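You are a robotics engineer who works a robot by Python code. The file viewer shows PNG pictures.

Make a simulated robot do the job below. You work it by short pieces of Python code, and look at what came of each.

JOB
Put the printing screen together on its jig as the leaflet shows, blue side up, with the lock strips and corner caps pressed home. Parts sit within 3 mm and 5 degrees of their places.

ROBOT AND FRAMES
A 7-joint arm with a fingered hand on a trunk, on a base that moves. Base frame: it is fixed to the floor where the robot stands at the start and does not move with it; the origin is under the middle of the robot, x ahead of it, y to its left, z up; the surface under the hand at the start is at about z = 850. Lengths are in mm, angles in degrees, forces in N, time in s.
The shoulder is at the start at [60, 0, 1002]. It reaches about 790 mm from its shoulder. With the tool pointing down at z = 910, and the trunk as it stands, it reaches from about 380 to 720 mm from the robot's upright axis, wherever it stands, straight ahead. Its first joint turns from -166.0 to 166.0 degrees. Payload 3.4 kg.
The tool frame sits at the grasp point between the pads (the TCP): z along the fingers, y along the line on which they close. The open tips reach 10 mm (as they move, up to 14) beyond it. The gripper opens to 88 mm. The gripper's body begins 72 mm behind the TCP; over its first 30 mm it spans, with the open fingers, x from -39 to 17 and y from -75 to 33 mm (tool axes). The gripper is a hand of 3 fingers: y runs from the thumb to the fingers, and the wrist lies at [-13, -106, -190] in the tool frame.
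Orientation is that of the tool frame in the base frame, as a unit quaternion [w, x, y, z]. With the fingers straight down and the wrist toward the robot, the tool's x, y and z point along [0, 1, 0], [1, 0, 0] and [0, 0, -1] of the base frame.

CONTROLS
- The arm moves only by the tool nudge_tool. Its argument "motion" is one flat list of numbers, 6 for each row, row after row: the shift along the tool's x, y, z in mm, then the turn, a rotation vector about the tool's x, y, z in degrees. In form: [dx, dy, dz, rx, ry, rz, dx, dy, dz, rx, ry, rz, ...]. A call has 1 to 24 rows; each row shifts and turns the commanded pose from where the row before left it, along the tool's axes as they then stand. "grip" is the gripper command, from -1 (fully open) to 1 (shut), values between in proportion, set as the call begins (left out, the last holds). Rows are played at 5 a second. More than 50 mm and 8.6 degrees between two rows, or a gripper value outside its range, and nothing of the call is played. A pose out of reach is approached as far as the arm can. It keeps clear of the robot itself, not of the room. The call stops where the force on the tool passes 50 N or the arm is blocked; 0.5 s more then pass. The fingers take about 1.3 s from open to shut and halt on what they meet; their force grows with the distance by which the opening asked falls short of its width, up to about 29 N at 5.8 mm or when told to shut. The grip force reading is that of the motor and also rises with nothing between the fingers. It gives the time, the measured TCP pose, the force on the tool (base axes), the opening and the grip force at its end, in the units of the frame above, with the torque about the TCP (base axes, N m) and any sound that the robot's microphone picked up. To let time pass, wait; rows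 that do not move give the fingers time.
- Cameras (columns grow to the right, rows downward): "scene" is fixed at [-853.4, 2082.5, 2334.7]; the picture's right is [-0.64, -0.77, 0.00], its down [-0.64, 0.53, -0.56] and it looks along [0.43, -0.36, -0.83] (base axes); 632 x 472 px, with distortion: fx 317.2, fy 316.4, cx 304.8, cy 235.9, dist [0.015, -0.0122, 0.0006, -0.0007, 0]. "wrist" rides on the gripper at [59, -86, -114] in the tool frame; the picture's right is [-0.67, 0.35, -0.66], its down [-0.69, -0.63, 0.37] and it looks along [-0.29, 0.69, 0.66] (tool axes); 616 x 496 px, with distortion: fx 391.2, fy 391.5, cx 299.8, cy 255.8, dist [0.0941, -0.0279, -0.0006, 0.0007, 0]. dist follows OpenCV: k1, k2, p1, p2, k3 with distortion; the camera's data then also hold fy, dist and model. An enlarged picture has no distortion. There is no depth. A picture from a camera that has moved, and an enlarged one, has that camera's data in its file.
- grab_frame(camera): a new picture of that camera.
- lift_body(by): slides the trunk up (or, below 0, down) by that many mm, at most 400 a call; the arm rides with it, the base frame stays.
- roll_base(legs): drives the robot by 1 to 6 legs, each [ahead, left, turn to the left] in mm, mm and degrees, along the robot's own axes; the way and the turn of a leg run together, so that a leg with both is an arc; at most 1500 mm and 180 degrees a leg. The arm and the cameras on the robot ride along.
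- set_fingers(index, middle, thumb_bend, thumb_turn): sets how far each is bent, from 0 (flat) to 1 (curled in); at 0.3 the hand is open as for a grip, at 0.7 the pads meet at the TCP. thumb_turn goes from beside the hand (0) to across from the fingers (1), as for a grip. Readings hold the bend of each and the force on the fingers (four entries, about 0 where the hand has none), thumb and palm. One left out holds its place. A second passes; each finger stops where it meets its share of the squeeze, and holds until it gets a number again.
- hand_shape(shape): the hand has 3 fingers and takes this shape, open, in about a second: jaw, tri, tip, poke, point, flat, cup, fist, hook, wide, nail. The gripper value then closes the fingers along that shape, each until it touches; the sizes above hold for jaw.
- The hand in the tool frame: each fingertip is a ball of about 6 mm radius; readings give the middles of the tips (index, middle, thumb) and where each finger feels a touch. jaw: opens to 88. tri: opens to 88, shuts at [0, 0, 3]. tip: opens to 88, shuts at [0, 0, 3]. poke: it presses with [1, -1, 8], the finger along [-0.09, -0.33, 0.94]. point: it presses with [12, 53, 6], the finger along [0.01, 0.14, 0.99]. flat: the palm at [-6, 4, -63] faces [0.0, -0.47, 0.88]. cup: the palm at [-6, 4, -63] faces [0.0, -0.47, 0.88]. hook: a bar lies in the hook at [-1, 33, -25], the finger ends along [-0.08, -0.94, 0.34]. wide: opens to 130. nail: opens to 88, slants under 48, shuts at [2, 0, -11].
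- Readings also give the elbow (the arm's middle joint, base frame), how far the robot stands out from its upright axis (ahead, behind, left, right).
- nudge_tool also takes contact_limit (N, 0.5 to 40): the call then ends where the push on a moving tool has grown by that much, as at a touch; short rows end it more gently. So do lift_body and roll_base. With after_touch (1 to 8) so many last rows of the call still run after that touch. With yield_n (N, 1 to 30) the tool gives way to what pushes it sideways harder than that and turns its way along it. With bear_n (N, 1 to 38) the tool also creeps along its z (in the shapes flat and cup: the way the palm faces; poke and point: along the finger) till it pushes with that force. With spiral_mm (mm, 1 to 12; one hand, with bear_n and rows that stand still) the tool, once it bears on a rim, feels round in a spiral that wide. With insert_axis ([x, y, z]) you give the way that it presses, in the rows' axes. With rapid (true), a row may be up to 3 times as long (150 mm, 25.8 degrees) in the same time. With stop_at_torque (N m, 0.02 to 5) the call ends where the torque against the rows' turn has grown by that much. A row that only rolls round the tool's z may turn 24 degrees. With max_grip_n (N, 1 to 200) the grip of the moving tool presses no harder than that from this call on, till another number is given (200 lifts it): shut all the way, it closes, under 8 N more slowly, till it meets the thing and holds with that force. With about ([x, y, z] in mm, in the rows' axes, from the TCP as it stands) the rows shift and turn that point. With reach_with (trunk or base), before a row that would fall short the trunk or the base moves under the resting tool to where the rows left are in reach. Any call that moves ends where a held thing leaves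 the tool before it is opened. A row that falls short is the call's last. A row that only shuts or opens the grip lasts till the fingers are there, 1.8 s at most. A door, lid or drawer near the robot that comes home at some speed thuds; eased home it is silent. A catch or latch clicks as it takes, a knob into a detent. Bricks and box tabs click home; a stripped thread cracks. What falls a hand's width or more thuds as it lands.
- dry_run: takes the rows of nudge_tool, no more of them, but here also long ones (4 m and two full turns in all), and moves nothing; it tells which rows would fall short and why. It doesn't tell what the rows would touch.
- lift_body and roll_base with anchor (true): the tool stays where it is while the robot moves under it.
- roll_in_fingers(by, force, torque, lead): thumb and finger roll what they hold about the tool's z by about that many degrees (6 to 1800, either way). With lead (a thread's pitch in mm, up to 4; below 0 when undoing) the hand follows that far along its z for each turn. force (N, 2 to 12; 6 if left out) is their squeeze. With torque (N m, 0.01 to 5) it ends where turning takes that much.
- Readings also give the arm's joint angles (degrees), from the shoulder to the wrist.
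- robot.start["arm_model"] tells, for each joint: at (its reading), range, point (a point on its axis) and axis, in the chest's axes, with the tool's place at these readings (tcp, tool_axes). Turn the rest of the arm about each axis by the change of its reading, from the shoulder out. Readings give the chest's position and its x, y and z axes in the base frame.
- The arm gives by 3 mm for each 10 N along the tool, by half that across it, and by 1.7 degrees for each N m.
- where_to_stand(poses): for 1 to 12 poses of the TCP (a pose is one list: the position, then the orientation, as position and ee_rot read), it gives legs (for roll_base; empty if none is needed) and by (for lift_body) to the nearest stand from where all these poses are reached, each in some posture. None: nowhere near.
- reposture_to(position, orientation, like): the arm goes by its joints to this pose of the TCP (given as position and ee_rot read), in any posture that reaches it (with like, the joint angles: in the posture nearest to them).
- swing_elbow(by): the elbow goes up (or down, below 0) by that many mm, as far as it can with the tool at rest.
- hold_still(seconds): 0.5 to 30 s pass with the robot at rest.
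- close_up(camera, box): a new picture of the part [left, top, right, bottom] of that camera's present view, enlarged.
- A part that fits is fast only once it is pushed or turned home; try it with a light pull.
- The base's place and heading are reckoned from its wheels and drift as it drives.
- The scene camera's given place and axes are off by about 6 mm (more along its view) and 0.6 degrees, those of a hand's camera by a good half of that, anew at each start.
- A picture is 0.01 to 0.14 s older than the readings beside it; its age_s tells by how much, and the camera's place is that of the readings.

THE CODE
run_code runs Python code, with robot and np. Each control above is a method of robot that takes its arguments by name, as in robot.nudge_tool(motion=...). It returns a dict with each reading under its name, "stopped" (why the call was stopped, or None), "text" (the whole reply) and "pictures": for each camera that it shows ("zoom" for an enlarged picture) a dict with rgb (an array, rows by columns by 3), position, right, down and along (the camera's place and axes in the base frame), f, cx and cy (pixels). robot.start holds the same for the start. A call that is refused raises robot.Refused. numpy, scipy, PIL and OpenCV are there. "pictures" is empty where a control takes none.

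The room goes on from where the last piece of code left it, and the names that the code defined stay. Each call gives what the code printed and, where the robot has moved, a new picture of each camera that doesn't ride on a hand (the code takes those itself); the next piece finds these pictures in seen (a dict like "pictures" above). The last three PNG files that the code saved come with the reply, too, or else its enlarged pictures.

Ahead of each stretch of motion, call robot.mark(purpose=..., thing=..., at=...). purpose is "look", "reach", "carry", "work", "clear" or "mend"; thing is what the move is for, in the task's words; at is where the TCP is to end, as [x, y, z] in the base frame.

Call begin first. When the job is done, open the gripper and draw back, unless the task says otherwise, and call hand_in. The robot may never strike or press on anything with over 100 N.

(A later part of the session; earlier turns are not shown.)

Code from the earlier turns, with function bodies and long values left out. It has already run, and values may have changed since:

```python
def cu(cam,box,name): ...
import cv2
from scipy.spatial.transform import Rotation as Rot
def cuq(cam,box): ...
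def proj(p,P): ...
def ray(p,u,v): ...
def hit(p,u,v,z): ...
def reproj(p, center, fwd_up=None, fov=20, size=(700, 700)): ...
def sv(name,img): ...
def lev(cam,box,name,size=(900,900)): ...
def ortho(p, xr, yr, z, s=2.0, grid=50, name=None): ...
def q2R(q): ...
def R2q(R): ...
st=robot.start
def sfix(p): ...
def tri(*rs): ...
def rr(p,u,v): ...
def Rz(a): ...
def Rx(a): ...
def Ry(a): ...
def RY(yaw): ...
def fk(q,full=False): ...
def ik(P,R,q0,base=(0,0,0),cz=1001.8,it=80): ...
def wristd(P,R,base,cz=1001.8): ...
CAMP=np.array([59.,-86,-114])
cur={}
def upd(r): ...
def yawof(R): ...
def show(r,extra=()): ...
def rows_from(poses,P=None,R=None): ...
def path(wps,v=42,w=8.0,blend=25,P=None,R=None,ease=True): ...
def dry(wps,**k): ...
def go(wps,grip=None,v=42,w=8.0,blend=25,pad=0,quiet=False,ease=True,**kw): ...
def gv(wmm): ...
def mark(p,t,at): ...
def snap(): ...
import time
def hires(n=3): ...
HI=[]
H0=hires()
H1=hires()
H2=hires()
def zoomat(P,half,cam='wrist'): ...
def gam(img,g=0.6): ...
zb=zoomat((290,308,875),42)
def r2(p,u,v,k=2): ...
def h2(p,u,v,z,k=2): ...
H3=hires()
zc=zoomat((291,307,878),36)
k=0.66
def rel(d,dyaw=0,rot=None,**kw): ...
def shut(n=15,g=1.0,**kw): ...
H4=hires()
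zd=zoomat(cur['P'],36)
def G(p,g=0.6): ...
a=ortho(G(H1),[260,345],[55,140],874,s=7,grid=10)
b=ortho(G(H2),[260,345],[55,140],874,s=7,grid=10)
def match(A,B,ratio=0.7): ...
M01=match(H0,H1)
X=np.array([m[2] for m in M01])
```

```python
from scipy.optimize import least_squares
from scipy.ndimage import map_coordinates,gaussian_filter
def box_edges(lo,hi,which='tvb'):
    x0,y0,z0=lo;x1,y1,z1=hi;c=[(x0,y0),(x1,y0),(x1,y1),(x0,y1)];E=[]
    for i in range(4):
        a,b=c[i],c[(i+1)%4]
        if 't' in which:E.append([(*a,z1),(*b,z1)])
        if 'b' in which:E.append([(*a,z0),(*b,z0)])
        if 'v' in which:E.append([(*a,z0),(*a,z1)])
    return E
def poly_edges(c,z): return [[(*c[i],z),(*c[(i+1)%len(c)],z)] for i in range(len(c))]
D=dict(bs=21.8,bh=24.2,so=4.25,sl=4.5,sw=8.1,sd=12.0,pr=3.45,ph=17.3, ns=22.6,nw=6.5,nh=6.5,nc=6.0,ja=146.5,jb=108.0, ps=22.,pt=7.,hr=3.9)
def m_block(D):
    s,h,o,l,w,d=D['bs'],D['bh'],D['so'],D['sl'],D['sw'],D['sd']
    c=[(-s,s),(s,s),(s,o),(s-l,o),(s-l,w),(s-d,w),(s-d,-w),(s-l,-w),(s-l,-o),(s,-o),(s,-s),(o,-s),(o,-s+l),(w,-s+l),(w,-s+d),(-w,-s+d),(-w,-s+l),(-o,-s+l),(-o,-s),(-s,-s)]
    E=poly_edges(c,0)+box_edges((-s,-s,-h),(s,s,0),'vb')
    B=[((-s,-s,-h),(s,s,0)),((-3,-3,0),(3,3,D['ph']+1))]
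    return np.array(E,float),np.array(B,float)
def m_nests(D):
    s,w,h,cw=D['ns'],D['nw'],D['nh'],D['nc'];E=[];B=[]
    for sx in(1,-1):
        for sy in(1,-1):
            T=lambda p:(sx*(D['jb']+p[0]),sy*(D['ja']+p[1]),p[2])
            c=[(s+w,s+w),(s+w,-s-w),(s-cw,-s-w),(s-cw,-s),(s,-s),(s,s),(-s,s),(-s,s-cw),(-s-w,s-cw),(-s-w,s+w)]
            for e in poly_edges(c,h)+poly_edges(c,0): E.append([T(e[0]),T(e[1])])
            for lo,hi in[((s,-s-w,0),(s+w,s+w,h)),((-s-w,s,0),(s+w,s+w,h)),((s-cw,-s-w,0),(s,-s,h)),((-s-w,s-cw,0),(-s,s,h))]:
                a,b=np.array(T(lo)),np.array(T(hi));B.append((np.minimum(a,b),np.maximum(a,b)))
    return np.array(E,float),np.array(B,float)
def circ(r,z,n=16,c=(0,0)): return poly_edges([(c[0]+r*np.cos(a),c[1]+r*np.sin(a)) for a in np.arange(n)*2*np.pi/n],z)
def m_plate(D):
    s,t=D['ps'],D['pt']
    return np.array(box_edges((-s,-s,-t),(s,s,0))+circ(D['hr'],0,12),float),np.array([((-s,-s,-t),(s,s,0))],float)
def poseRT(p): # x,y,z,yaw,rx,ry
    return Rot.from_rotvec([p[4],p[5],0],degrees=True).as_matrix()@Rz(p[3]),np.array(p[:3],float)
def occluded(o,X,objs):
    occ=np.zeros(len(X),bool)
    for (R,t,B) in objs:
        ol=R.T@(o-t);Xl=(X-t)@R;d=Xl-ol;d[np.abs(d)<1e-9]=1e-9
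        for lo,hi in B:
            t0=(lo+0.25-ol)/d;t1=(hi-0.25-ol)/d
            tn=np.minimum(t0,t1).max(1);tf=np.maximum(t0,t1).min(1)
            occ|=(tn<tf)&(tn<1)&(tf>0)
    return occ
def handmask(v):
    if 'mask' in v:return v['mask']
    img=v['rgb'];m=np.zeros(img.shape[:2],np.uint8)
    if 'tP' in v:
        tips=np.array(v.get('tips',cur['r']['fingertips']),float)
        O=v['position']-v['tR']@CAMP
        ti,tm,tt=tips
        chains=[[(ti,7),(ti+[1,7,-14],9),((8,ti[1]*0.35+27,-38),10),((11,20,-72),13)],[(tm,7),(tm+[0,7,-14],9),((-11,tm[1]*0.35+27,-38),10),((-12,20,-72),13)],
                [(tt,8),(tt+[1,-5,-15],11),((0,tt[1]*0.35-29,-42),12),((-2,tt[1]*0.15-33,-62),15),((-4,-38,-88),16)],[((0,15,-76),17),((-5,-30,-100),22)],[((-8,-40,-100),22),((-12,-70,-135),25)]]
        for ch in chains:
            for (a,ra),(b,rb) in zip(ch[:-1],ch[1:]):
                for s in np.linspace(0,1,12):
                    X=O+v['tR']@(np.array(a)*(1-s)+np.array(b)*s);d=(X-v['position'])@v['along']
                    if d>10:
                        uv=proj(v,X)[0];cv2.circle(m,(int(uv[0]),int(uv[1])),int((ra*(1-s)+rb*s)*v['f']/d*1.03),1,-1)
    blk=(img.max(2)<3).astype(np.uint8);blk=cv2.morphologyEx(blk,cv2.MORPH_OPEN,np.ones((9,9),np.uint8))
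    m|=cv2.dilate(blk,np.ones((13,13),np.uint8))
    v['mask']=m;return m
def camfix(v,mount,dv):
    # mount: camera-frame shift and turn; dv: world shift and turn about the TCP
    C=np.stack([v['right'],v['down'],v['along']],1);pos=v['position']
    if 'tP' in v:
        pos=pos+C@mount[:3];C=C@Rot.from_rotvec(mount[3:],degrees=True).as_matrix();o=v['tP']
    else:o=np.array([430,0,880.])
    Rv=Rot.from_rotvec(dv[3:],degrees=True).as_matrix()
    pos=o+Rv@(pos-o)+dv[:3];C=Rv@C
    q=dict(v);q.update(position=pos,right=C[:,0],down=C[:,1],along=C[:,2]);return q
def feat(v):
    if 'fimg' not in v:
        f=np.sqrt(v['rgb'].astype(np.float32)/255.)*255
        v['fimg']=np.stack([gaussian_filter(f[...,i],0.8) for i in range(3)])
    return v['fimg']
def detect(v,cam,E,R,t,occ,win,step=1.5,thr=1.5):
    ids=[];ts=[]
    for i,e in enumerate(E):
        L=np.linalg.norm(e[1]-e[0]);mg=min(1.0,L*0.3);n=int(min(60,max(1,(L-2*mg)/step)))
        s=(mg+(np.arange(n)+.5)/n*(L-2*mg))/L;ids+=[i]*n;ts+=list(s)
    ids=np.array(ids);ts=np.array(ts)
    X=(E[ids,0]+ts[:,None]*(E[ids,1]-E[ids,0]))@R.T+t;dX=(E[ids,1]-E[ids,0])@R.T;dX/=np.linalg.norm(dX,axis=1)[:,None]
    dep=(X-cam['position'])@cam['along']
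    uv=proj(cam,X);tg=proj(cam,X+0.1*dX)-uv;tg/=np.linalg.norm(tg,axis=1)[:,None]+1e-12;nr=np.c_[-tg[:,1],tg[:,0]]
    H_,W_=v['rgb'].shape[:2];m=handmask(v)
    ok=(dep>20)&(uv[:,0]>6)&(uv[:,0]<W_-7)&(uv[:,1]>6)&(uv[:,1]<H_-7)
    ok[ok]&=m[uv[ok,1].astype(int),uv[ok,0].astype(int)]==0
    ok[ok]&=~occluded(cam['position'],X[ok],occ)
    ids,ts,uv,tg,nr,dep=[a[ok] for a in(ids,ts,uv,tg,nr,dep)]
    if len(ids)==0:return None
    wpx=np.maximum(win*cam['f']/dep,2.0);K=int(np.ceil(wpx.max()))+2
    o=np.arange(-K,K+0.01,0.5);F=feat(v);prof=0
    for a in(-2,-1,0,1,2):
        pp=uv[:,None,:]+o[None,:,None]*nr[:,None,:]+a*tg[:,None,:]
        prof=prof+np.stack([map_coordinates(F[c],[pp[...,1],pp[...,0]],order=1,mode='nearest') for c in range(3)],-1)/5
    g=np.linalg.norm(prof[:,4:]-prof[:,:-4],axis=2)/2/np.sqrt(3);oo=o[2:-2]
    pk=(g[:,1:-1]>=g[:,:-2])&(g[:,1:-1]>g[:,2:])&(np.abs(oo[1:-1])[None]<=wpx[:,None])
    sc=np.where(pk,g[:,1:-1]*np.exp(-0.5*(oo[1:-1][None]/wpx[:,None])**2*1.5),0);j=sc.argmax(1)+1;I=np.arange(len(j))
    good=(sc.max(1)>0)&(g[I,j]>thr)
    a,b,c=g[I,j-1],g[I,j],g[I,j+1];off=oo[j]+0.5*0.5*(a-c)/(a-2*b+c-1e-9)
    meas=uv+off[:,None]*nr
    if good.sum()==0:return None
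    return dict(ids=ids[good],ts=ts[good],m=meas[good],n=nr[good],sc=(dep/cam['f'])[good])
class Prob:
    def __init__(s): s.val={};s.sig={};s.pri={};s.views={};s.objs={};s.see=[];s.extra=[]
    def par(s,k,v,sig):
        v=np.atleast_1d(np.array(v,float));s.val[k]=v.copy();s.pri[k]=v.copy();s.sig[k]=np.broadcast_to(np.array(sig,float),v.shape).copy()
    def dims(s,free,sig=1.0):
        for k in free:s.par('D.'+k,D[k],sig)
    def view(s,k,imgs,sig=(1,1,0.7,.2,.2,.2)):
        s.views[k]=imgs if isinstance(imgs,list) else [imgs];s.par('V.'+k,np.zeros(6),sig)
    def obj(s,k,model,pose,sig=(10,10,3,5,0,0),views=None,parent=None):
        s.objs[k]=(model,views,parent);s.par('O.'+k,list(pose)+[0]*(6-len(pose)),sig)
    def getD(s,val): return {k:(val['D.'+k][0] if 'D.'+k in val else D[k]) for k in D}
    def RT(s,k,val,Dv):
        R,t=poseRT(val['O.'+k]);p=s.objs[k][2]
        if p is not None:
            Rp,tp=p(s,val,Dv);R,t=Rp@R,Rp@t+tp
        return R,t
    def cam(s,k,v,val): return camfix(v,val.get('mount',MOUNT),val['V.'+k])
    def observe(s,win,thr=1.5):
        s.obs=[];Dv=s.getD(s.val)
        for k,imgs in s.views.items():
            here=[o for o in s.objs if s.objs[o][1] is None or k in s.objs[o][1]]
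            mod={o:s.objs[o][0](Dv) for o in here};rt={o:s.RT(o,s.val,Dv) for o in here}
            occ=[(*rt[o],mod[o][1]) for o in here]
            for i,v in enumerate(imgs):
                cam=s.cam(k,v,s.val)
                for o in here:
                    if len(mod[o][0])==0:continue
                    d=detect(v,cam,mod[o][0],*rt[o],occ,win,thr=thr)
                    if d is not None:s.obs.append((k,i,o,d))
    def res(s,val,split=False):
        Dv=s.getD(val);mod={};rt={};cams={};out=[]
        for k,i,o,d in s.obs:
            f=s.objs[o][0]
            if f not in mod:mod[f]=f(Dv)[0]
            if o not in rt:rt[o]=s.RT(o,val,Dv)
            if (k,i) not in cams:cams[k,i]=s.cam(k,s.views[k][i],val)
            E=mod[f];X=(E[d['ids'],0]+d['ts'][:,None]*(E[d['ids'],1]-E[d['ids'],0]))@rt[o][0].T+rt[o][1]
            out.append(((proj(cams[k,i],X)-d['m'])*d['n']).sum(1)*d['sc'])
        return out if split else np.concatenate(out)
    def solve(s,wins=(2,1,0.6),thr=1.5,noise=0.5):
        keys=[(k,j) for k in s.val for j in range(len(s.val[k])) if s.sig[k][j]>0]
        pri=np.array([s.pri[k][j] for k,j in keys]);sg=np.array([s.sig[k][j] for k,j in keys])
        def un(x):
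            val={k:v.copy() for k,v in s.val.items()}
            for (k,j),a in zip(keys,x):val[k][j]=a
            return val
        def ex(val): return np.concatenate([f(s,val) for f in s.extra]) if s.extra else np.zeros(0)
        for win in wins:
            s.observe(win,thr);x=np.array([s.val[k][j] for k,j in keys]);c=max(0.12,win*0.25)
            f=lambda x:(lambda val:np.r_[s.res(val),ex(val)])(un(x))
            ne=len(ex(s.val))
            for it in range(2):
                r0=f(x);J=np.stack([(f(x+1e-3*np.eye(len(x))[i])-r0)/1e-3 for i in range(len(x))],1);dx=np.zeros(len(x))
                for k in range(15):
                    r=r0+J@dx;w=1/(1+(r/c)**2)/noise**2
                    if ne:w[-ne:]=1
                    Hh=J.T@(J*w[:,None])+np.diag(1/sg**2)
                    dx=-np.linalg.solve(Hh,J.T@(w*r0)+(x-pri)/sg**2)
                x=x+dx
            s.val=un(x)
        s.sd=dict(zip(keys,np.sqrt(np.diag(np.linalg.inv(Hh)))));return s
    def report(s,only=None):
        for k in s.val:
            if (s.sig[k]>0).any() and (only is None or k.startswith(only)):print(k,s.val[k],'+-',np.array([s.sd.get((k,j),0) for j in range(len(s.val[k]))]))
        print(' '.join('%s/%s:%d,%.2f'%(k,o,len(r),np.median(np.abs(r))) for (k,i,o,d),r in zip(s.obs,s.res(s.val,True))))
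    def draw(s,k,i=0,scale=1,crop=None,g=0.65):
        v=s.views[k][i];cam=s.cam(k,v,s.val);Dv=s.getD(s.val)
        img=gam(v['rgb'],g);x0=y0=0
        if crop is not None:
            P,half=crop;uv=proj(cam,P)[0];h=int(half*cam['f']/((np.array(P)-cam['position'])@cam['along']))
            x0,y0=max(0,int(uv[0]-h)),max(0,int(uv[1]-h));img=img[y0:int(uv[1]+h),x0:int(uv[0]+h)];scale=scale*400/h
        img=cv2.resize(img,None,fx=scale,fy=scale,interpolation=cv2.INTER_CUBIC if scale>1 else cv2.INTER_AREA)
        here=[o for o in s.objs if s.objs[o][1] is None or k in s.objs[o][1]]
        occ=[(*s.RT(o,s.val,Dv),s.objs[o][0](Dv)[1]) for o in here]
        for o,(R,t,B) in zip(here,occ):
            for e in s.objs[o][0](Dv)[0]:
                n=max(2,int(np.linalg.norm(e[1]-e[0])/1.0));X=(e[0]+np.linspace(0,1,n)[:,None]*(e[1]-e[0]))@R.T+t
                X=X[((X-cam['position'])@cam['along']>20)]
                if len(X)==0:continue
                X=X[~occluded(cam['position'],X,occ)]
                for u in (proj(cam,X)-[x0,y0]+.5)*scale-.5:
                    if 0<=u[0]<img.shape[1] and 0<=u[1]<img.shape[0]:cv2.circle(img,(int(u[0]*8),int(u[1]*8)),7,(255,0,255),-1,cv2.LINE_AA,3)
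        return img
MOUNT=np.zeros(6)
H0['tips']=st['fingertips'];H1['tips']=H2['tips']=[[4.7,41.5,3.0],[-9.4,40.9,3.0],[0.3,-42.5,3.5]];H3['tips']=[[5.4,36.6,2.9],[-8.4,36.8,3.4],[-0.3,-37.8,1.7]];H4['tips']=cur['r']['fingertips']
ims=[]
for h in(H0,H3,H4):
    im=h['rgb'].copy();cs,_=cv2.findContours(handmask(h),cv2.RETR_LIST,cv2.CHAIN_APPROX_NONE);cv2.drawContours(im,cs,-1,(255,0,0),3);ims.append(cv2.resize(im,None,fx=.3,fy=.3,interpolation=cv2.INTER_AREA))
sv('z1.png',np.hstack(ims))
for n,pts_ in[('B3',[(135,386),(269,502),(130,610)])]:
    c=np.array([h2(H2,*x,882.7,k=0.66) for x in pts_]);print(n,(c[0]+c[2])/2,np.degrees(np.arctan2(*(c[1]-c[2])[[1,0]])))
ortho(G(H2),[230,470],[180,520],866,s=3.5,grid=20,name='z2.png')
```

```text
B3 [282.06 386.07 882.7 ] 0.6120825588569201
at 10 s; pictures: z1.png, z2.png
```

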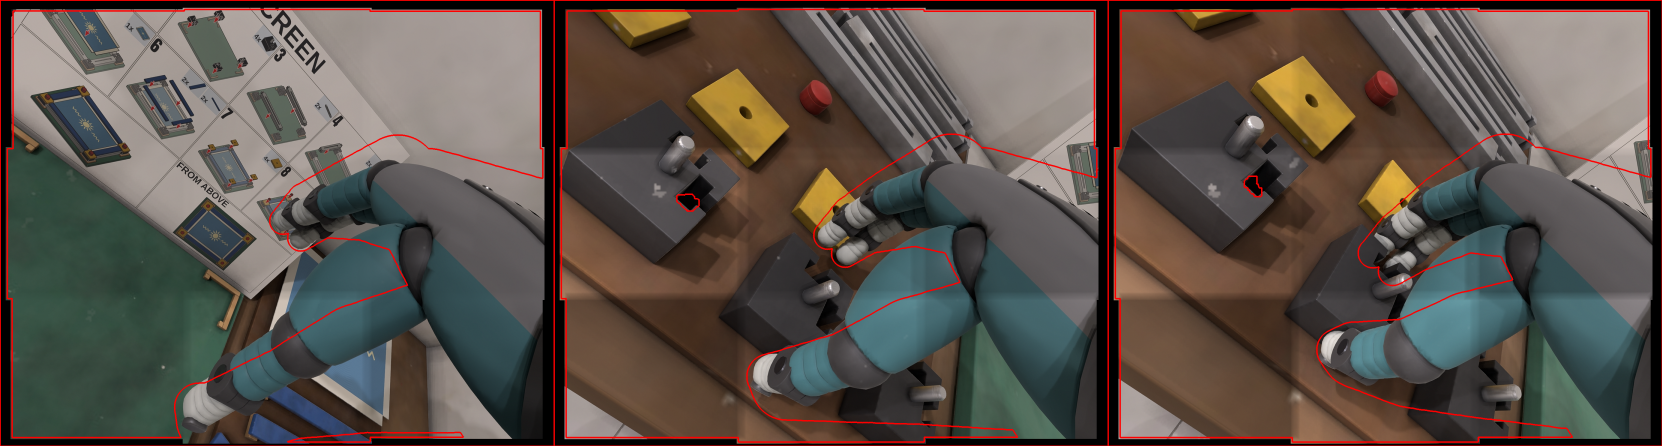

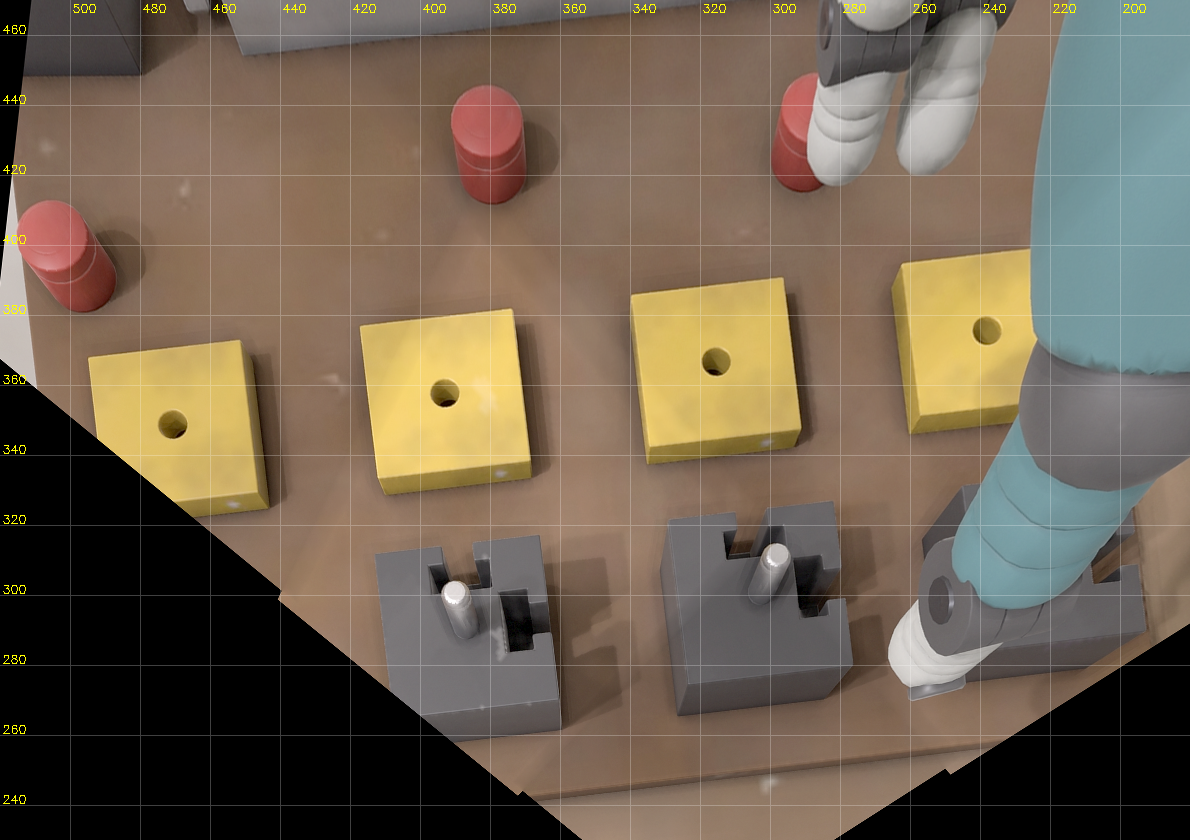

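```python
def handmask(v):
    if 'mask' in v:return v['mask']
    img=v['rgb'];m=np.zeros(img.shape[:2],np.uint8)
    if 'tP' in v:
        k=v['f']/(391.2*3*0.66)
        def px(p): return (np.array(p,float)-[299.8*1.98,255.8*1.98])*k+[v['cx'],v['cy']]
        poly=[(1260,560),(1150,465),(1075,400),(1020,386),(930,358),(860,345),(815,358),(715,392),(695,500),(745,530),(695,575),(655,628),(633,700),(640,790),(740,830),(850,775),(932,716),(955,775),(1035,885),(1125,975),(1260,1050)]
        cv2.fillPoly(m,[px(poly).astype(np.int32)],1)
        tips=np.array(v.get('tips',cur['r']['fingertips']),float);O=v['position']-v['tR']@CAMP
        def tp(t,rad):
            X=O+v['tR']@t;return proj(v,X)[0],rad*v['f']/((X-v['position'])@v['along'])
        ti,tm,tt=tips
        for ch in([tp(ti,7.5),tp(ti+[1,8,-13],9.5),(px((715,440)),46*k)],[tp(tm,7.5),tp(tm+[0,8,-13],9.5),(px((750,490)),42*k)],[tp(tt+[0,-1,0],8.5),tp(tt+[1,-4,-15],11.5),(px((672,785)),80*k)]):
            for (a,ra),(b,rb) in zip(ch[:-1],ch[1:]):
                for s in np.linspace(0,1,15):
                    uv=a*(1-s)+b*s;cv2.circle(m,(int(uv[0]),int(uv[1])),int(ra*(1-s)+rb*s),1,-1)
    if img.shape[1]>1000:
        blk=(img.max(2)==0).astype(np.uint8);blk[120:-120,120:-120]=0
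        m|=cv2.dilate(blk,np.ones((13,13),np.uint8))
    v['mask']=m;return m
for h in HI:h.pop('mask',None)
_h=hires
def hires(n=3):
    q=_h(n);q['tips']=cur['r']['fingertips'];return q
ims=[]
for h in(H0,H3,H4):
    im=h['rgb'].copy();cs,_=cv2.findContours(handmask(h),cv2.RETR_LIST,cv2.CHAIN_APPROX_NONE);cv2.drawContours(im,cs,-1,(255,0,0),3);ims.append(cv2.resize(im,None,fx=.3,fy=.3,interpolation=cv2.INTER_AREA))
sv('z1.png',np.hstack(ims))
t=time.time()
pb=Prob();pb.dims(['bs','bh','so','sl','sw','sd','ps','pt','hr'])
for k,h in(('2',H2),('3',H3),('4',H4)):pb.view(k,h)
pb.val['V.3'][:3]=pb.val['V.4'][:3]=[-0.2,2,0]
pb.obj('B2',m_block,(292.3,306.5,882.7,6.9),views=['2','3']);pb.obj('B2h',m_block,(291.3,306.5,882.7,7),sig=(10,10,3,5,2,2),views=['4']);pb.obj('B3',m_block,(283.5,385.3,882.7,5.7));pb.obj('B1',m_block,(300.5,228,882.7,6))
for i,c in enumerate([(375.6,238.2),(366.6,315.5),(357.7,393),(348.9,470.7)]):pb.obj('P%d'%(i+1),m_plate,(*c,866,6.4))
pb.solve((2.5,1.5,0.8,0.5));pb.report();print(time.time()-t)
sv('z2.png',pb.draw('3',scale=0.66));sv('z3.png',pb.draw('2',scale=0.66))
```

```text
D.bs [21.89] +- [0.13]
D.bh [24.22] +- [0.19]
D.so [4.02] +- [0.14]
D.sl [4.94] +- [0.16]
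D.sw [7.95] +- [0.09]
D.sd [12.34] +- [0.11]
D.ps [21.99] +- [0.13]
D.pt [7.2] +- [0.08]
D.hr [4.14] +- [0.08]
V.2 [ 0.22 -0.47 -0.06 -0.08 -0.15  0.01] +- [0.59 0.58 0.57 0.08 0.11 0.12]
V.3 [ 0.31  1.5  -0.13  0.04 -0.14 -0.01] +- [0.57 0.57 0.39 0.09 0.09 0.12]
V.4 [-0.57 -0.98  0.19 -0.05 -0.04 -0.  ] +- [0.58 0.57 0.4  0.09 0.1  0.12]
O.B2 [292.67 306.03 882.82   6.72   0.     0.  ] +- [0.8  0.64 0.85 0.17 0.   0.  ]
O.B2h [291.77 305.82 882.8    7.57  -0.11   0.07] +- [0.85 0.66 0.93 0.28 0.33 0.48]
O.B3 [283.54 383.29 882.94   6.81   0.     0.  ] +- [0.77 0.6  0.83 0.16 0.   0.  ]
O.B1 [302.3  228.13 882.07   6.54   0.     0.  ] +- [0.86 0.95 0.86 0.23 0.   0.  ]
O.P1 [376.33 237.47 866.04   6.85   0.     0.  ] +- [1.32 0.95 1.16 0.32 0.   0.  ]
O.P2 [367.41 314.86 865.87   6.77   0.     0.  ] +- [1.18 0.64 0.94 0.19 0.   0.  ]
O.P3 [357.98 392.27 866.29   6.73   0.     0.  ] +- [1.15 0.64 0.94 0.17 0.   0.  ]
O.P4 [349.09 469.97 866.08   6.66   0.     0.  ] +- [1.16 0.93 1.   0.23 0.   0.  ]
2/B2:221,0.05 2/B3:192,0.07 2/B1:62,0.04 2/P1:129,0.02 2/P2:183,0.01 2/P3:183,0.03 2/P4:140,0.04 3/B2:162,0.04 3/B3:180,0.05 3/B1:96,0.05 3/P2:95,0.02 3/P3:183,0.04 3/P4:83,0.07 4/B2h:114,0.02 4/B3:188,0.06 4/B1:99,0.04 4/P2:94,0.02 4/P3:183,0.03 4/P4:50,0.05
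3.3505914211273193
at 10 s; pictures: z1.png, z2.png, z3.png
```

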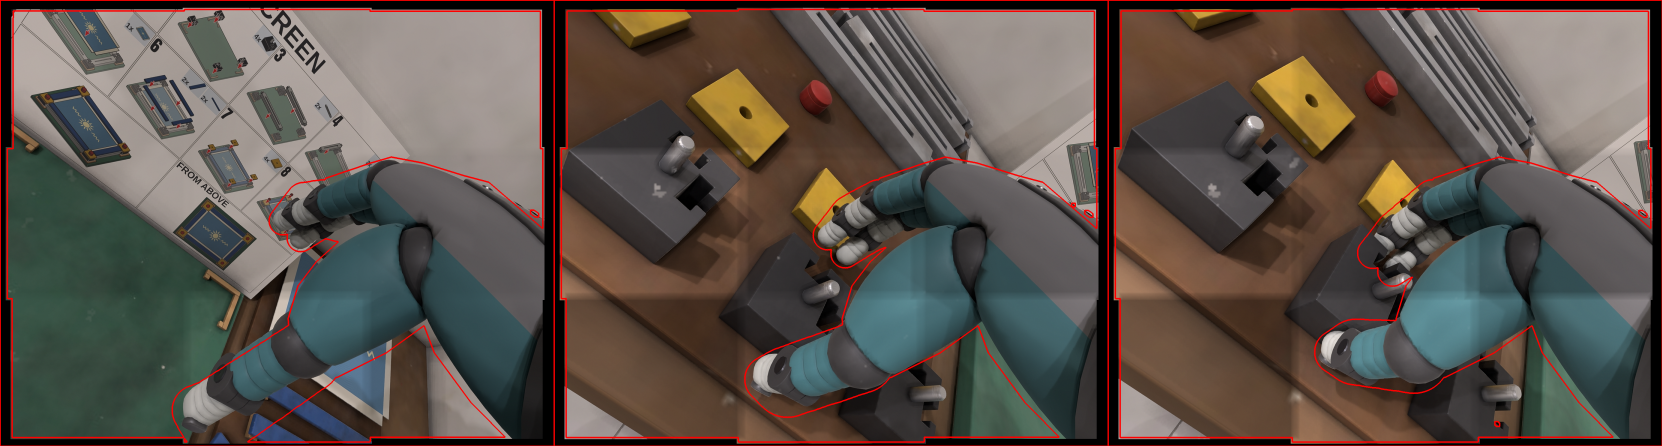

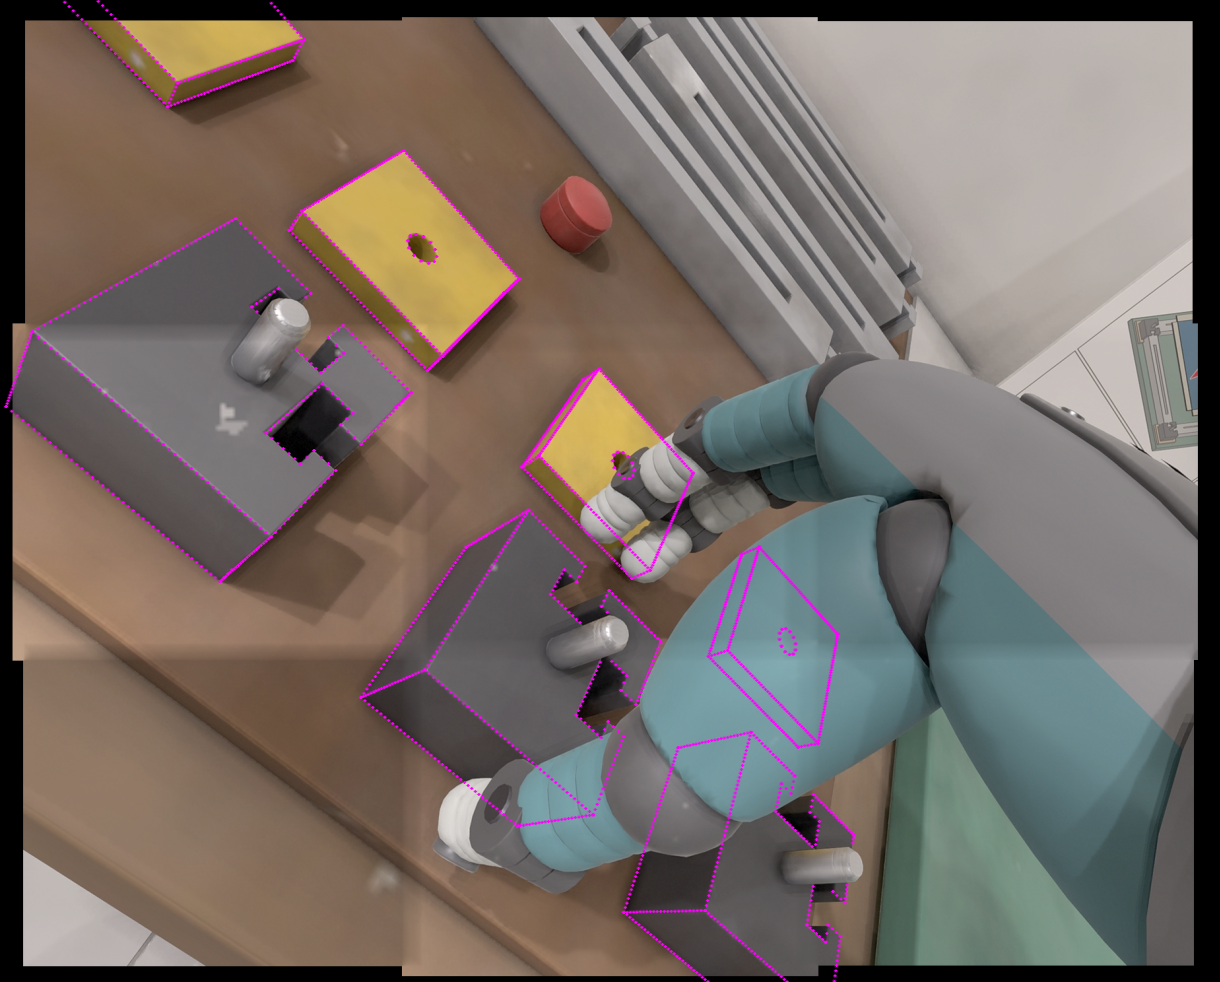

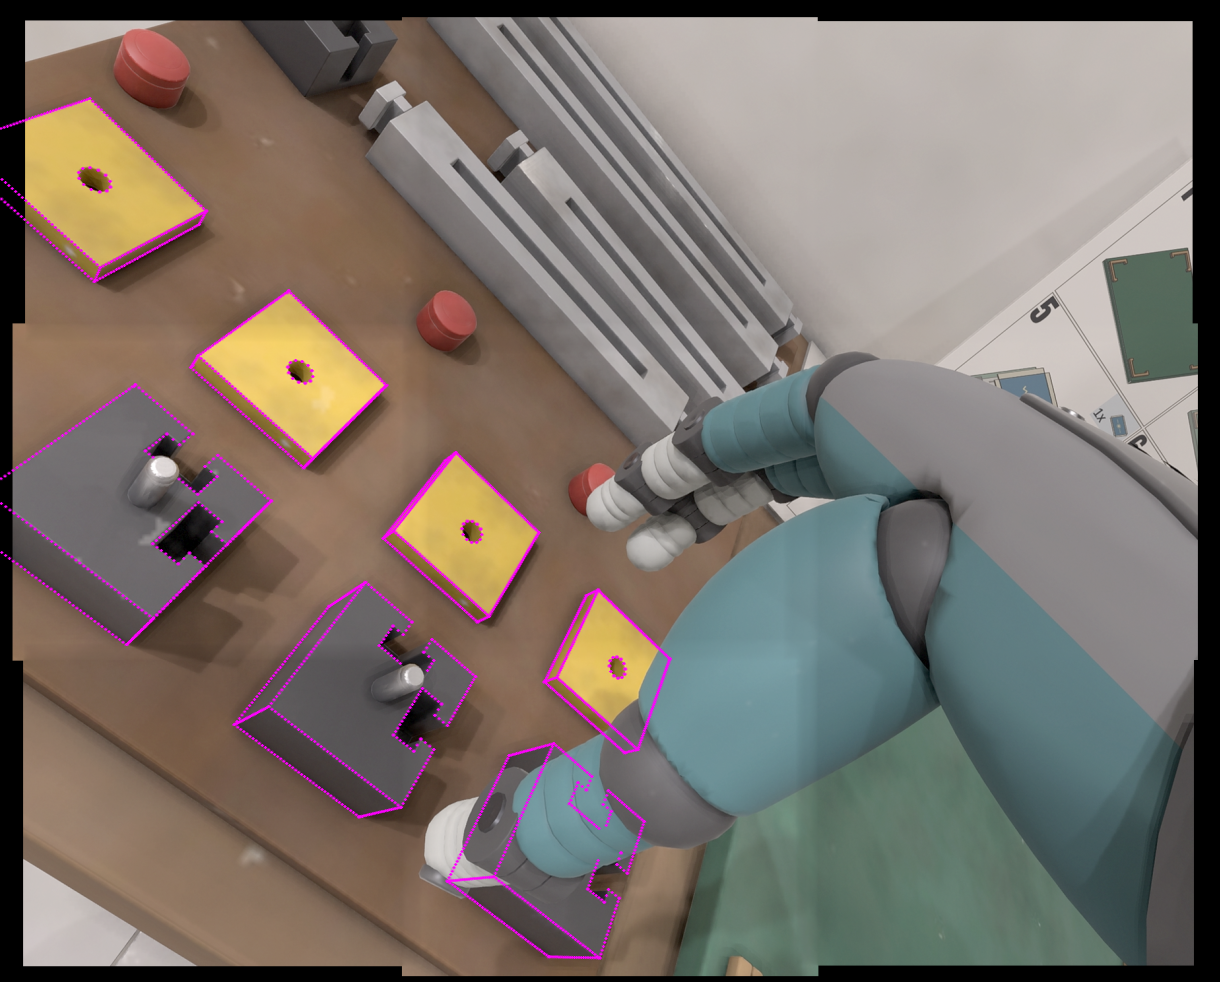

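```python
for k in '234':
    v=pb.views[k][0];c=pb.cam(k,v,pb.val)
    Cn=np.stack([v['right'],v['down'],v['along']],1);print(k,'read',v['tP'],'pic',v['position']-v['tR']@CAMP,'fit',c['position']-v['tR']@CAMP, Rot.from_matrix(v['tR'].T@Cn).as_rotvec(degrees=True))
for k in('bs','bh','so','sl','sw','sd','ps','pt','hr'):D[k]=float(pb.val['D.'+k][0])*1.003
pj=Prob();pj.dims(['ns','nw','nh','nc','ja','jb'],2)
pj.view('0',H0);pj.view('1',H1);pj.view('2',H2)
fl=np.array([516,136.0]);fr=np.array([553,-160.]);nl=np.array([297.5,110])
ctr=(fr+nl)/2;print(ctr,np.linalg.norm(fl-fr)/2,np.linalg.norm(fl-nl)/2,np.degrees(np.arctan2(*(fl-nl)[[1,0]])))
pj.val['D.ja'][0]=pj.pri['D.ja'][0]=149;pj.val['D.jb'][0]=pj.pri['D.jb'][0]=110
pj.obj('J',m_nests,(*ctr,866.5,6.8),sig=(10,10,1,5,0,0))
pj.solve((3,2,1,0.6));pj.report()
sv('z1.png',np.hstack([pj.draw('1',crop=((516,136,870),50)),pj.draw('0',crop=((553,-160,870),50))]));sv('z2.png',pj.draw('1',scale=0.66))
```

```text
2 read [283.1 302.5 965.6] pic [282.94 302.59 966.  ] fit [282.84 302.26 965.62] [-41.63  46.71 130.79]
3 read [291.4 306.4 887.3] pic [291.03 305.29 887.15] fit [291.07 306.74 886.84] [-41.65  46.77 130.57]
4 read [291.3 305.9 876.4] pic [291.68 307.36 875.75] fit [291.02 306.49 875.82] [-41.56  46.9  130.7 ]
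[425.25 -25.  ] 149.15176834352317 110.02073668177286 6.785896473038879
D.ns [22.71] +- [0.08]
D.nw [6.98] +- [0.06]
D.nh [4.51] +- [0.11]
D.nc [6.1] +- [0.11]
D.ja [150.69] +- [0.4]
D.jb [110.47] +- [0.33]
V.0 [ 0.02 -0.33 -0.06 -0.11 -0.09 -0.  ] +- [0.78 0.85 0.59 0.12 0.13 0.15]
V.1 [-0.06  0.08 -0.13 -0.1  -0.04  0.02] +- [0.71 0.75 0.55 0.06 0.12 0.14]
V.2 [ 0.03  0.27 -0.12  0.05  0.    0.01] +- [0.79 0.87 0.65 0.18 0.19 0.18]
O.J [426.12 -27.4  867.15   6.92   0.     0.  ] +- [0.88 0.86 0.79 0.14 0.   0.  ]
0/J:293,0.06 1/J:318,0.05 2/J:13,0.03
at 10 s; pictures: z1.png, z2.png
```

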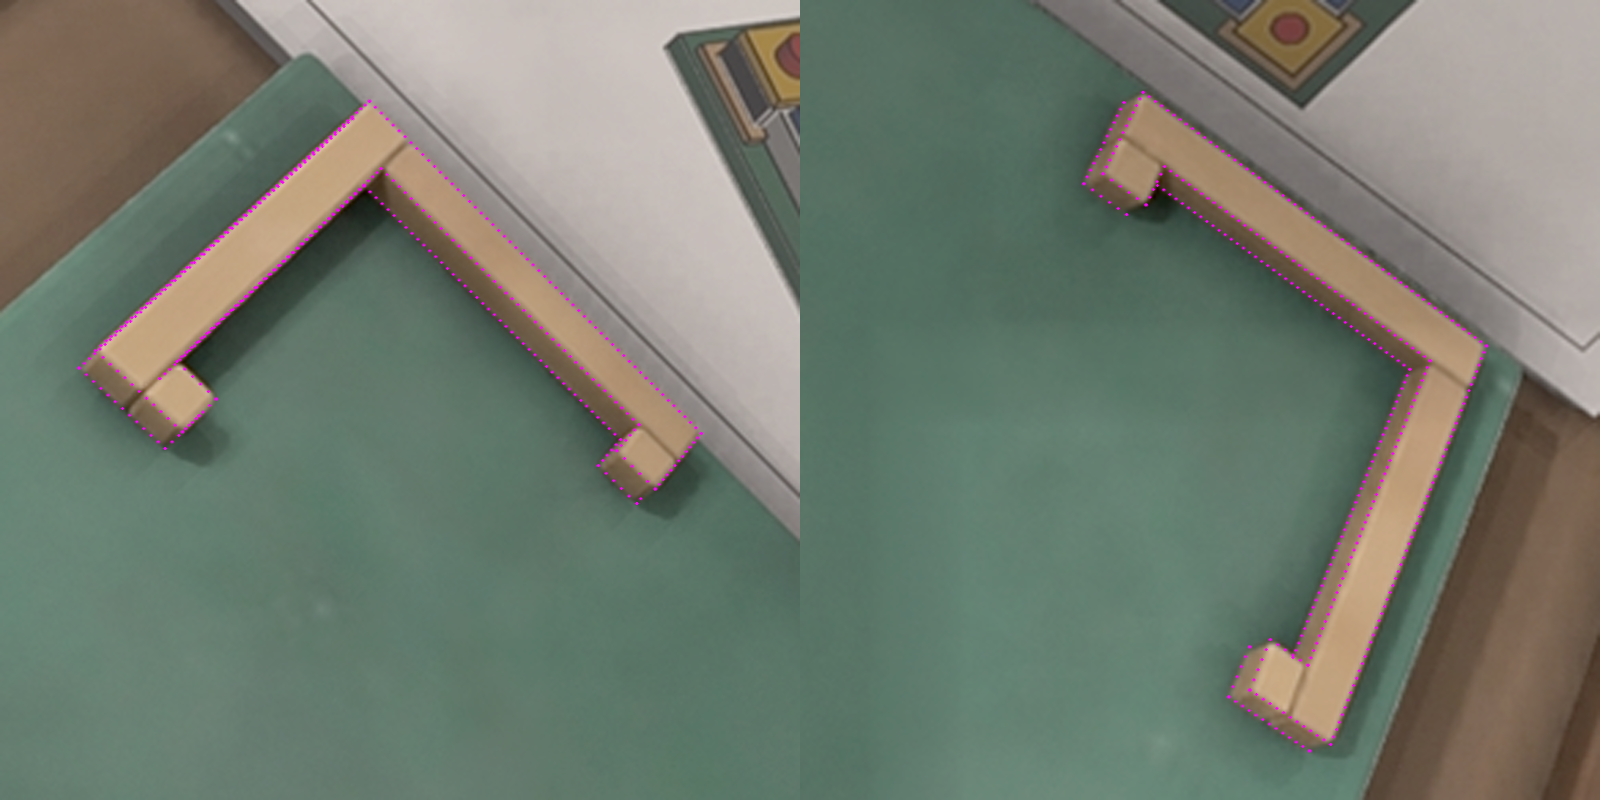

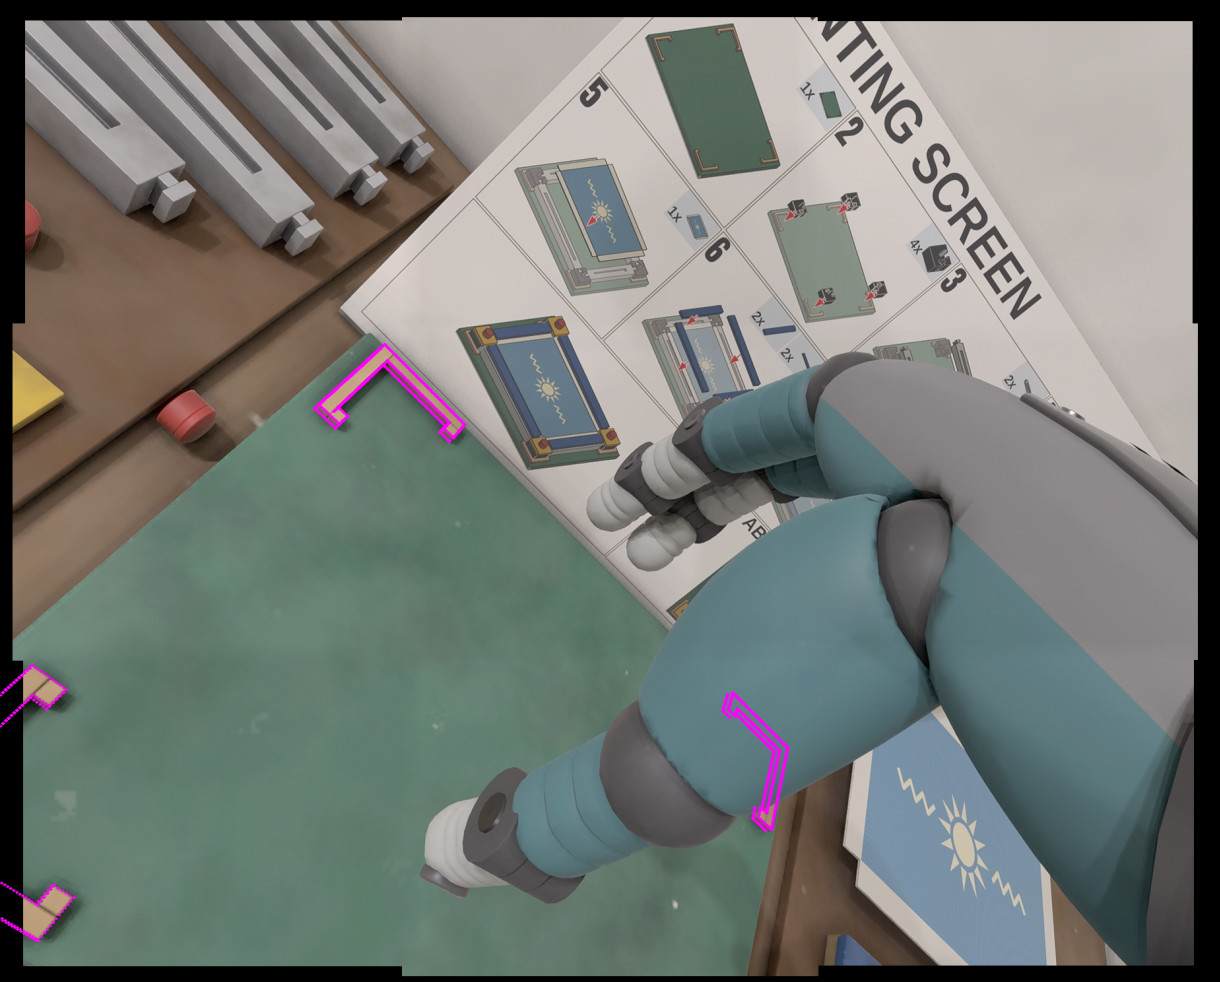

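```python
for k in('ns','nw','nh','nc','ja','jb'):D[k]=float(pj.val['D.'+k][0])
JP=pj.val['O.J'].copy()
CM=Rot.from_matrix([h['tR'].T@np.stack([h['right'],h['down'],h['along']],1) for h in HI]).mean().as_matrix()
def renom(v):
    # blend the picture's pose with the pose reading
    if v.get('renom'):return v
    C=np.stack([v['right'],v['down'],v['along']],1)
    Cm=Rot.from_matrix([C,v['tR']@CM]).mean().as_matrix();Rt=Cm@CM.T
    Ot=v['position']-Rt@CAMP;O=0.8*v['tP']+0.2*Ot
    v.update(position=O+Rt@CAMP,right=Cm[:,0],down=Cm[:,1],along=Cm[:,2],tP=O,tR=Rt,renom=True);return v
for h in HI:renom(h)
def hires(n=3):
    q=_h(n);q['tips']=cur['r']['fingertips'];return renom(q)
def J2W(x,y,z=0,JPv=None):
    R,t=poseRT(JP if JPv is None else JPv);return R@[x,y,z]+t
def nest(sx,sy,z=0,JPv=None): return J2W(sx*D['jb'],sy*D['ja'],z,JPv)
tNR=nest(-1,-1,17.3+15)+RY(96.9)@[0.7,-0.7,0];print(tNR)
wp=[(cur['P']+[0,0,60],7.2),((350,170,945),40),((375,0,945),75),(tNR+[0,0,35],96.5),(tNR,96.5)]
print(len(path(wp)),dry(wp)['text'])
```

```text
[ 334.   -191.08  899.45]
17 every row is in reach
fingertips at the last pose, as now bent (base frame): [[327.0, -167.0, 894.0], [341.0, -164.0, 894.0], [338.0, -217.0, 895.0]]
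at 10 s; pictures: scene
```

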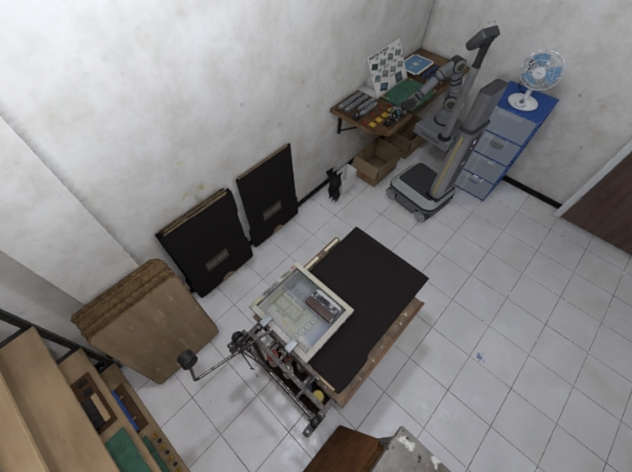

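```python
mark('carry','corner block',tNR-[0,0,15])
r=go(wp,v=38,blend=20)
show(r,('joint angles','elbow','fingertips'))
H5=hires();sv('z1.png',cv2.resize(H5['rgb'],None,fx=0.66,fy=0.66,interpolation=cv2.INTER_AREA))
```

```text
t 13.8 P [335.8, -187.9, 895.4] yaw 96.19 tilt [0.32 0.36] F [-0.4, 0.3, -0.1] T [-0.03, -0.02, 0.0] w 37.1 gf 15.7 stop: None
   | touch: [[4.0, 21.0, 3.6], [-8.7, 21.0, 2.6], [-0.7, -22.8, 1.5]]
   | joints allow a turn about the tool's z of: [120.0, -90.0]
t 13.8 P [335.8, -187.9, 895.4] yaw 96.19 tilt [0.32 0.36] F [-0.4, 0.3, -0.1] T [-0.03, -0.02, 0.0] w 37.1 gf 15.7 stop: None
   | fingertips: [[5.1, 24.0, 3.2], [-8.9, 24.4, 3.2], [-0.7, -26.1, 2.3]]
   | touch: [[4.0, 21.0, 3.6], [-8.7, 21.0, 2.6], [-0.7, -22.8, 1.5]]
   | joint angles: [-82.9, -52.4, -104.8, 98.0, -17.4, 86.4, -112.5]
   | elbow: [65.4, -213.2, 1154.8]
   | joints allow a turn about the tool's z of: [120.0, -90.0]
at 14 s; pictures: scene, z1.png
```

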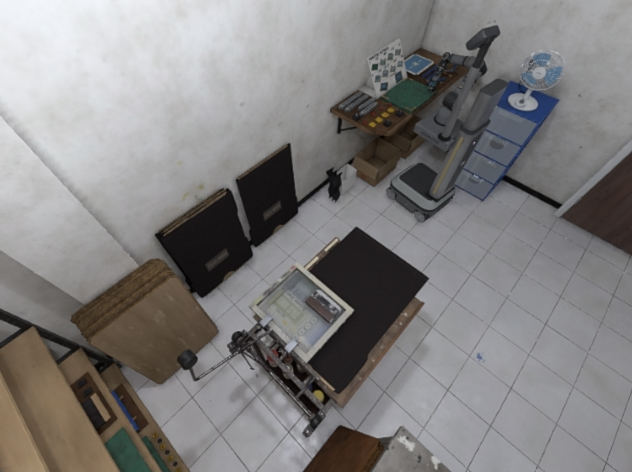

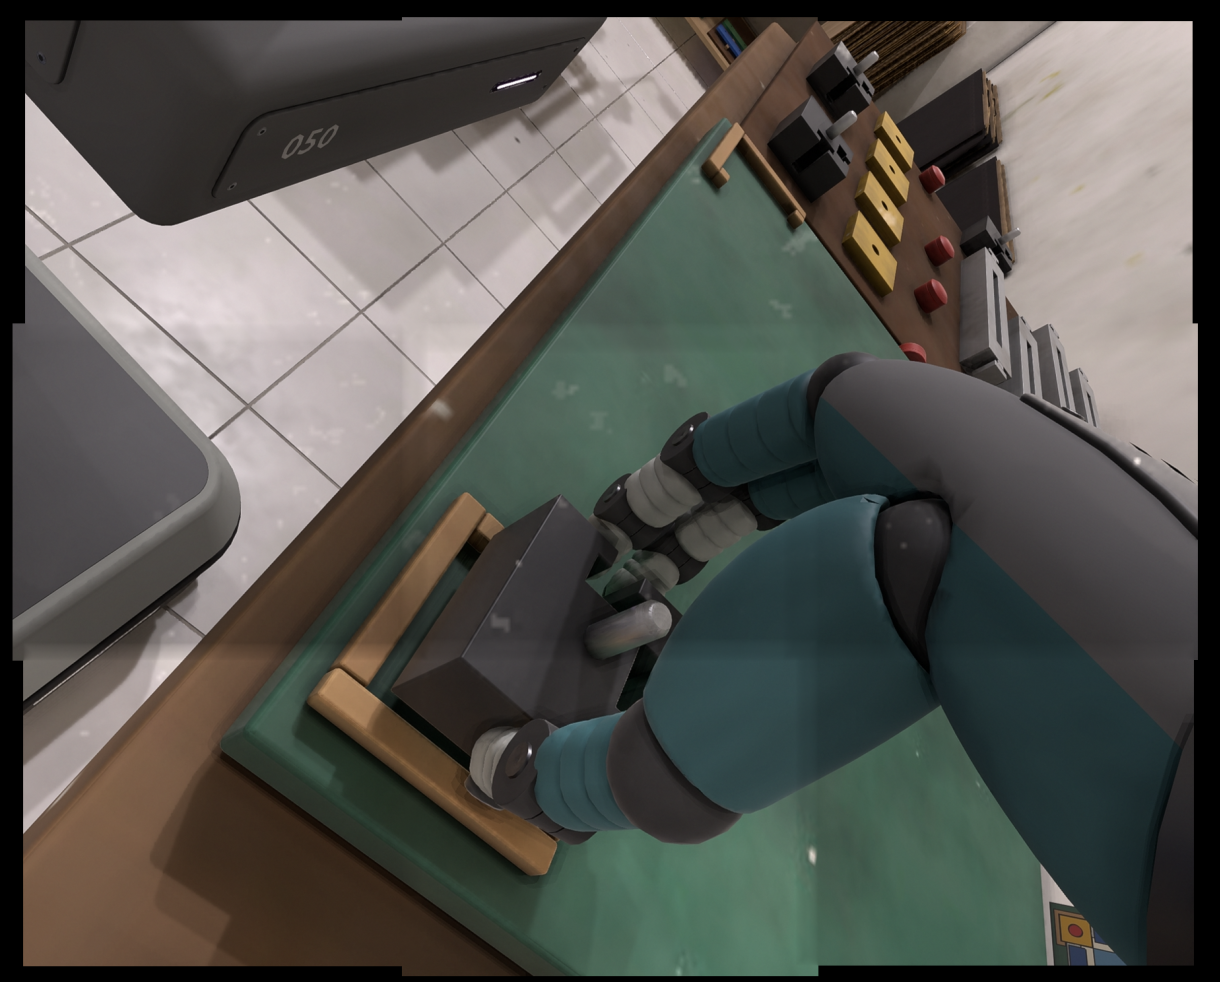

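```python
def relpose(Rw,tw):
    yaw=np.degrees(np.arctan2(Rw[1,0],Rw[0,0]));rv=Rot.from_matrix(Rw@Rz(yaw).T).as_rotvec(degrees=True);return np.r_[tw,yaw,rv[:2]]
def inhand(pr,k,o):
    c=pr.cam(k,pr.views[k][0],pr.val);C=np.stack([c['right'],c['down'],c['along']],1);R,t=pr.RT(o,pr.val,pr.getD(pr.val));return C.T@R,C.T@(t-c['position'])
def fromhand(v,ih,mount=None):
    c=camfix(v,MOUNT if mount is None else mount,np.zeros(6));C=np.stack([c['right'],c['down'],c['along']],1);return relpose(C@ih[0],c['position']+C@ih[1])
IH=inhand(pb,'4','B2h')
SV=(.5,.5,.5,.1,.1,.1)
pg_=Prob();pg_.dims(['bs','bh','ps','pt','ns','nw','nh','nc','ja','jb'],1)
pg_.par('mount',np.zeros(6),(2,2,2,.35,.35,.35))
for i,h in enumerate(HI):pg_.view(str(i),h,SV)
pg_.obj('J',m_nests,JP,sig=(10,10,3,5,.2,.2))
for o in('B2','B3','B1','P1','P2','P3','P4'):pg_.obj(o,pb.objs[o][0],pb.val['O.'+o],views=['2','3'] if o=='B2' else None)
pg_.obj('B2h',m_block,pb.val['O.B2h'],sig=(10,10,3,5,2,2),views=['4'])
pg_.obj('held',m_block,fromhand(H5,IH),sig=(10,10,3,5,5,5),views=['5'])
t=time.time();pg_.solve((4,2.5,1.5,0.8,0.5));pg_.report();print(time.time()-t)
sv('z1.png',pg_.draw('5',scale=0.66));sv('z2.png',pg_.draw('5',crop=(cur['P']-[0,0,8],45),scale=1.3))
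```

```text
D.bs [21.87] +- [0.04]
D.bh [24.13] +- [0.08]
D.ps [21.94] +- [0.04]
D.pt [7.2] +- [0.06]
D.ns [22.57] +- [0.06]
D.nw [6.88] +- [0.04]
D.nh [0.03] +- [0.06]
D.nc [6.13] +- [0.1]
D.ja [150.58] +- [0.23]
D.jb [109.87] +- [0.24]
mount [-1.33  0.74 -0.02  0.12  0.17 -0.17] +- [0.72 0.84 0.82 0.1  0.07 0.07]
V.0 [ 0.04 -0.08  0.38  0.03 -0.04 -0.04] +- [0.46 0.44 0.45 0.07 0.08 0.06]
V.1 [-0.27  0.28 -0.15  0.11  0.07 -0.08] +- [0.38 0.37 0.39 0.07 0.08 0.05]
V.2 [ 0.02 -0.59 -0.08 -0.07  0.01 -0.  ] +- [0.29 0.29 0.28 0.06 0.07 0.05]
V.3 [ 0.22  0.37 -0.21 -0.01 -0.02  0.05] +- [0.29 0.28 0.27 0.06 0.07 0.05]
V.4 [-0.04  0.06 -0.3  -0.04  0.03  0.03] +- [0.29 0.28 0.27 0.06 0.07 0.05]
V.5 [ 0.04 -0.05  0.27  0.07 -0.04  0.06] +- [0.49 0.49 0.35 0.07 0.07 0.05]
O.J [425.55 -26.47 873.18   6.99   0.05   0.19] +- [0.44 0.46 0.9  0.1  0.06 0.1 ]
O.B2 [292.2  306.04 882.25   6.93   0.     0.  ] +- [0.68 0.66 0.89 0.16 0.   0.  ]
O.B3 [282.94 383.19 881.97   7.02   0.     0.  ] +- [0.77 0.72 0.87 0.14 0.   0.  ]
O.B1 [301.82 228.62 882.07   6.85   0.     0.  ] +- [0.58 0.62 0.86 0.17 0.   0.  ]
O.P1 [375.93 237.86 865.73   7.08   0.     0.  ] +- [0.56 0.56 0.87 0.23 0.   0.  ]
O.P2 [366.54 315.11 865.64   7.     0.     0.  ] +- [0.65 0.6  0.87 0.17 0.   0.  ]
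O.P3 [357.08 392.3  865.62   6.98   0.     0.  ] +- [0.76 0.67 0.87 0.15 0.   0.  ]
O.P4 [347.66 469.6  865.58   6.89   0.     0.  ] +- [0.87 0.77 0.88 0.21 0.   0.  ]
O.B2h [291.19 305.87 882.38   7.72  -0.3    0.05] +- [0.75 0.67 0.98 0.27 0.32 0.47]
O.held [ 336.7  -187.51  902.15   96.18   -0.35   -0.37] +- [0.63 0.69 1.03 0.25 0.49 0.32]
0/J:392,0.03 1/J:378,0.05 1/P1:41,0.05 2/J:20,0.11 2/B2:220,0.04 2/B3:194,0.06 2/B1:62,0.07 2/P1:129,0.02 2/P2:183,0.03 2/P3:182,0.03 2/P4:140,0.07 3/B2:161,0.04 3/B3:179,0.04 3/B1:94,0.05 3/P2:95,0.02 3/P3:183,0.03 3/P4:83,0.08 4/B3:186,0.04 4/B1:98,0.05 4/P2:94,0.01 4/P3:183,0.03 4/P4:50,0.05 4/B2h:113,0.02 5/J:446,0.05 5/B3:189,0.11 5/B1:220,0.06 5/P1:175,0.04 5/P2:180,0.06 5/P3:180,0.08 5/P4:182,0.09 5/held:113,0.03
9.262144327163696
at 14 s; pictures: z1.png, z2.png
```

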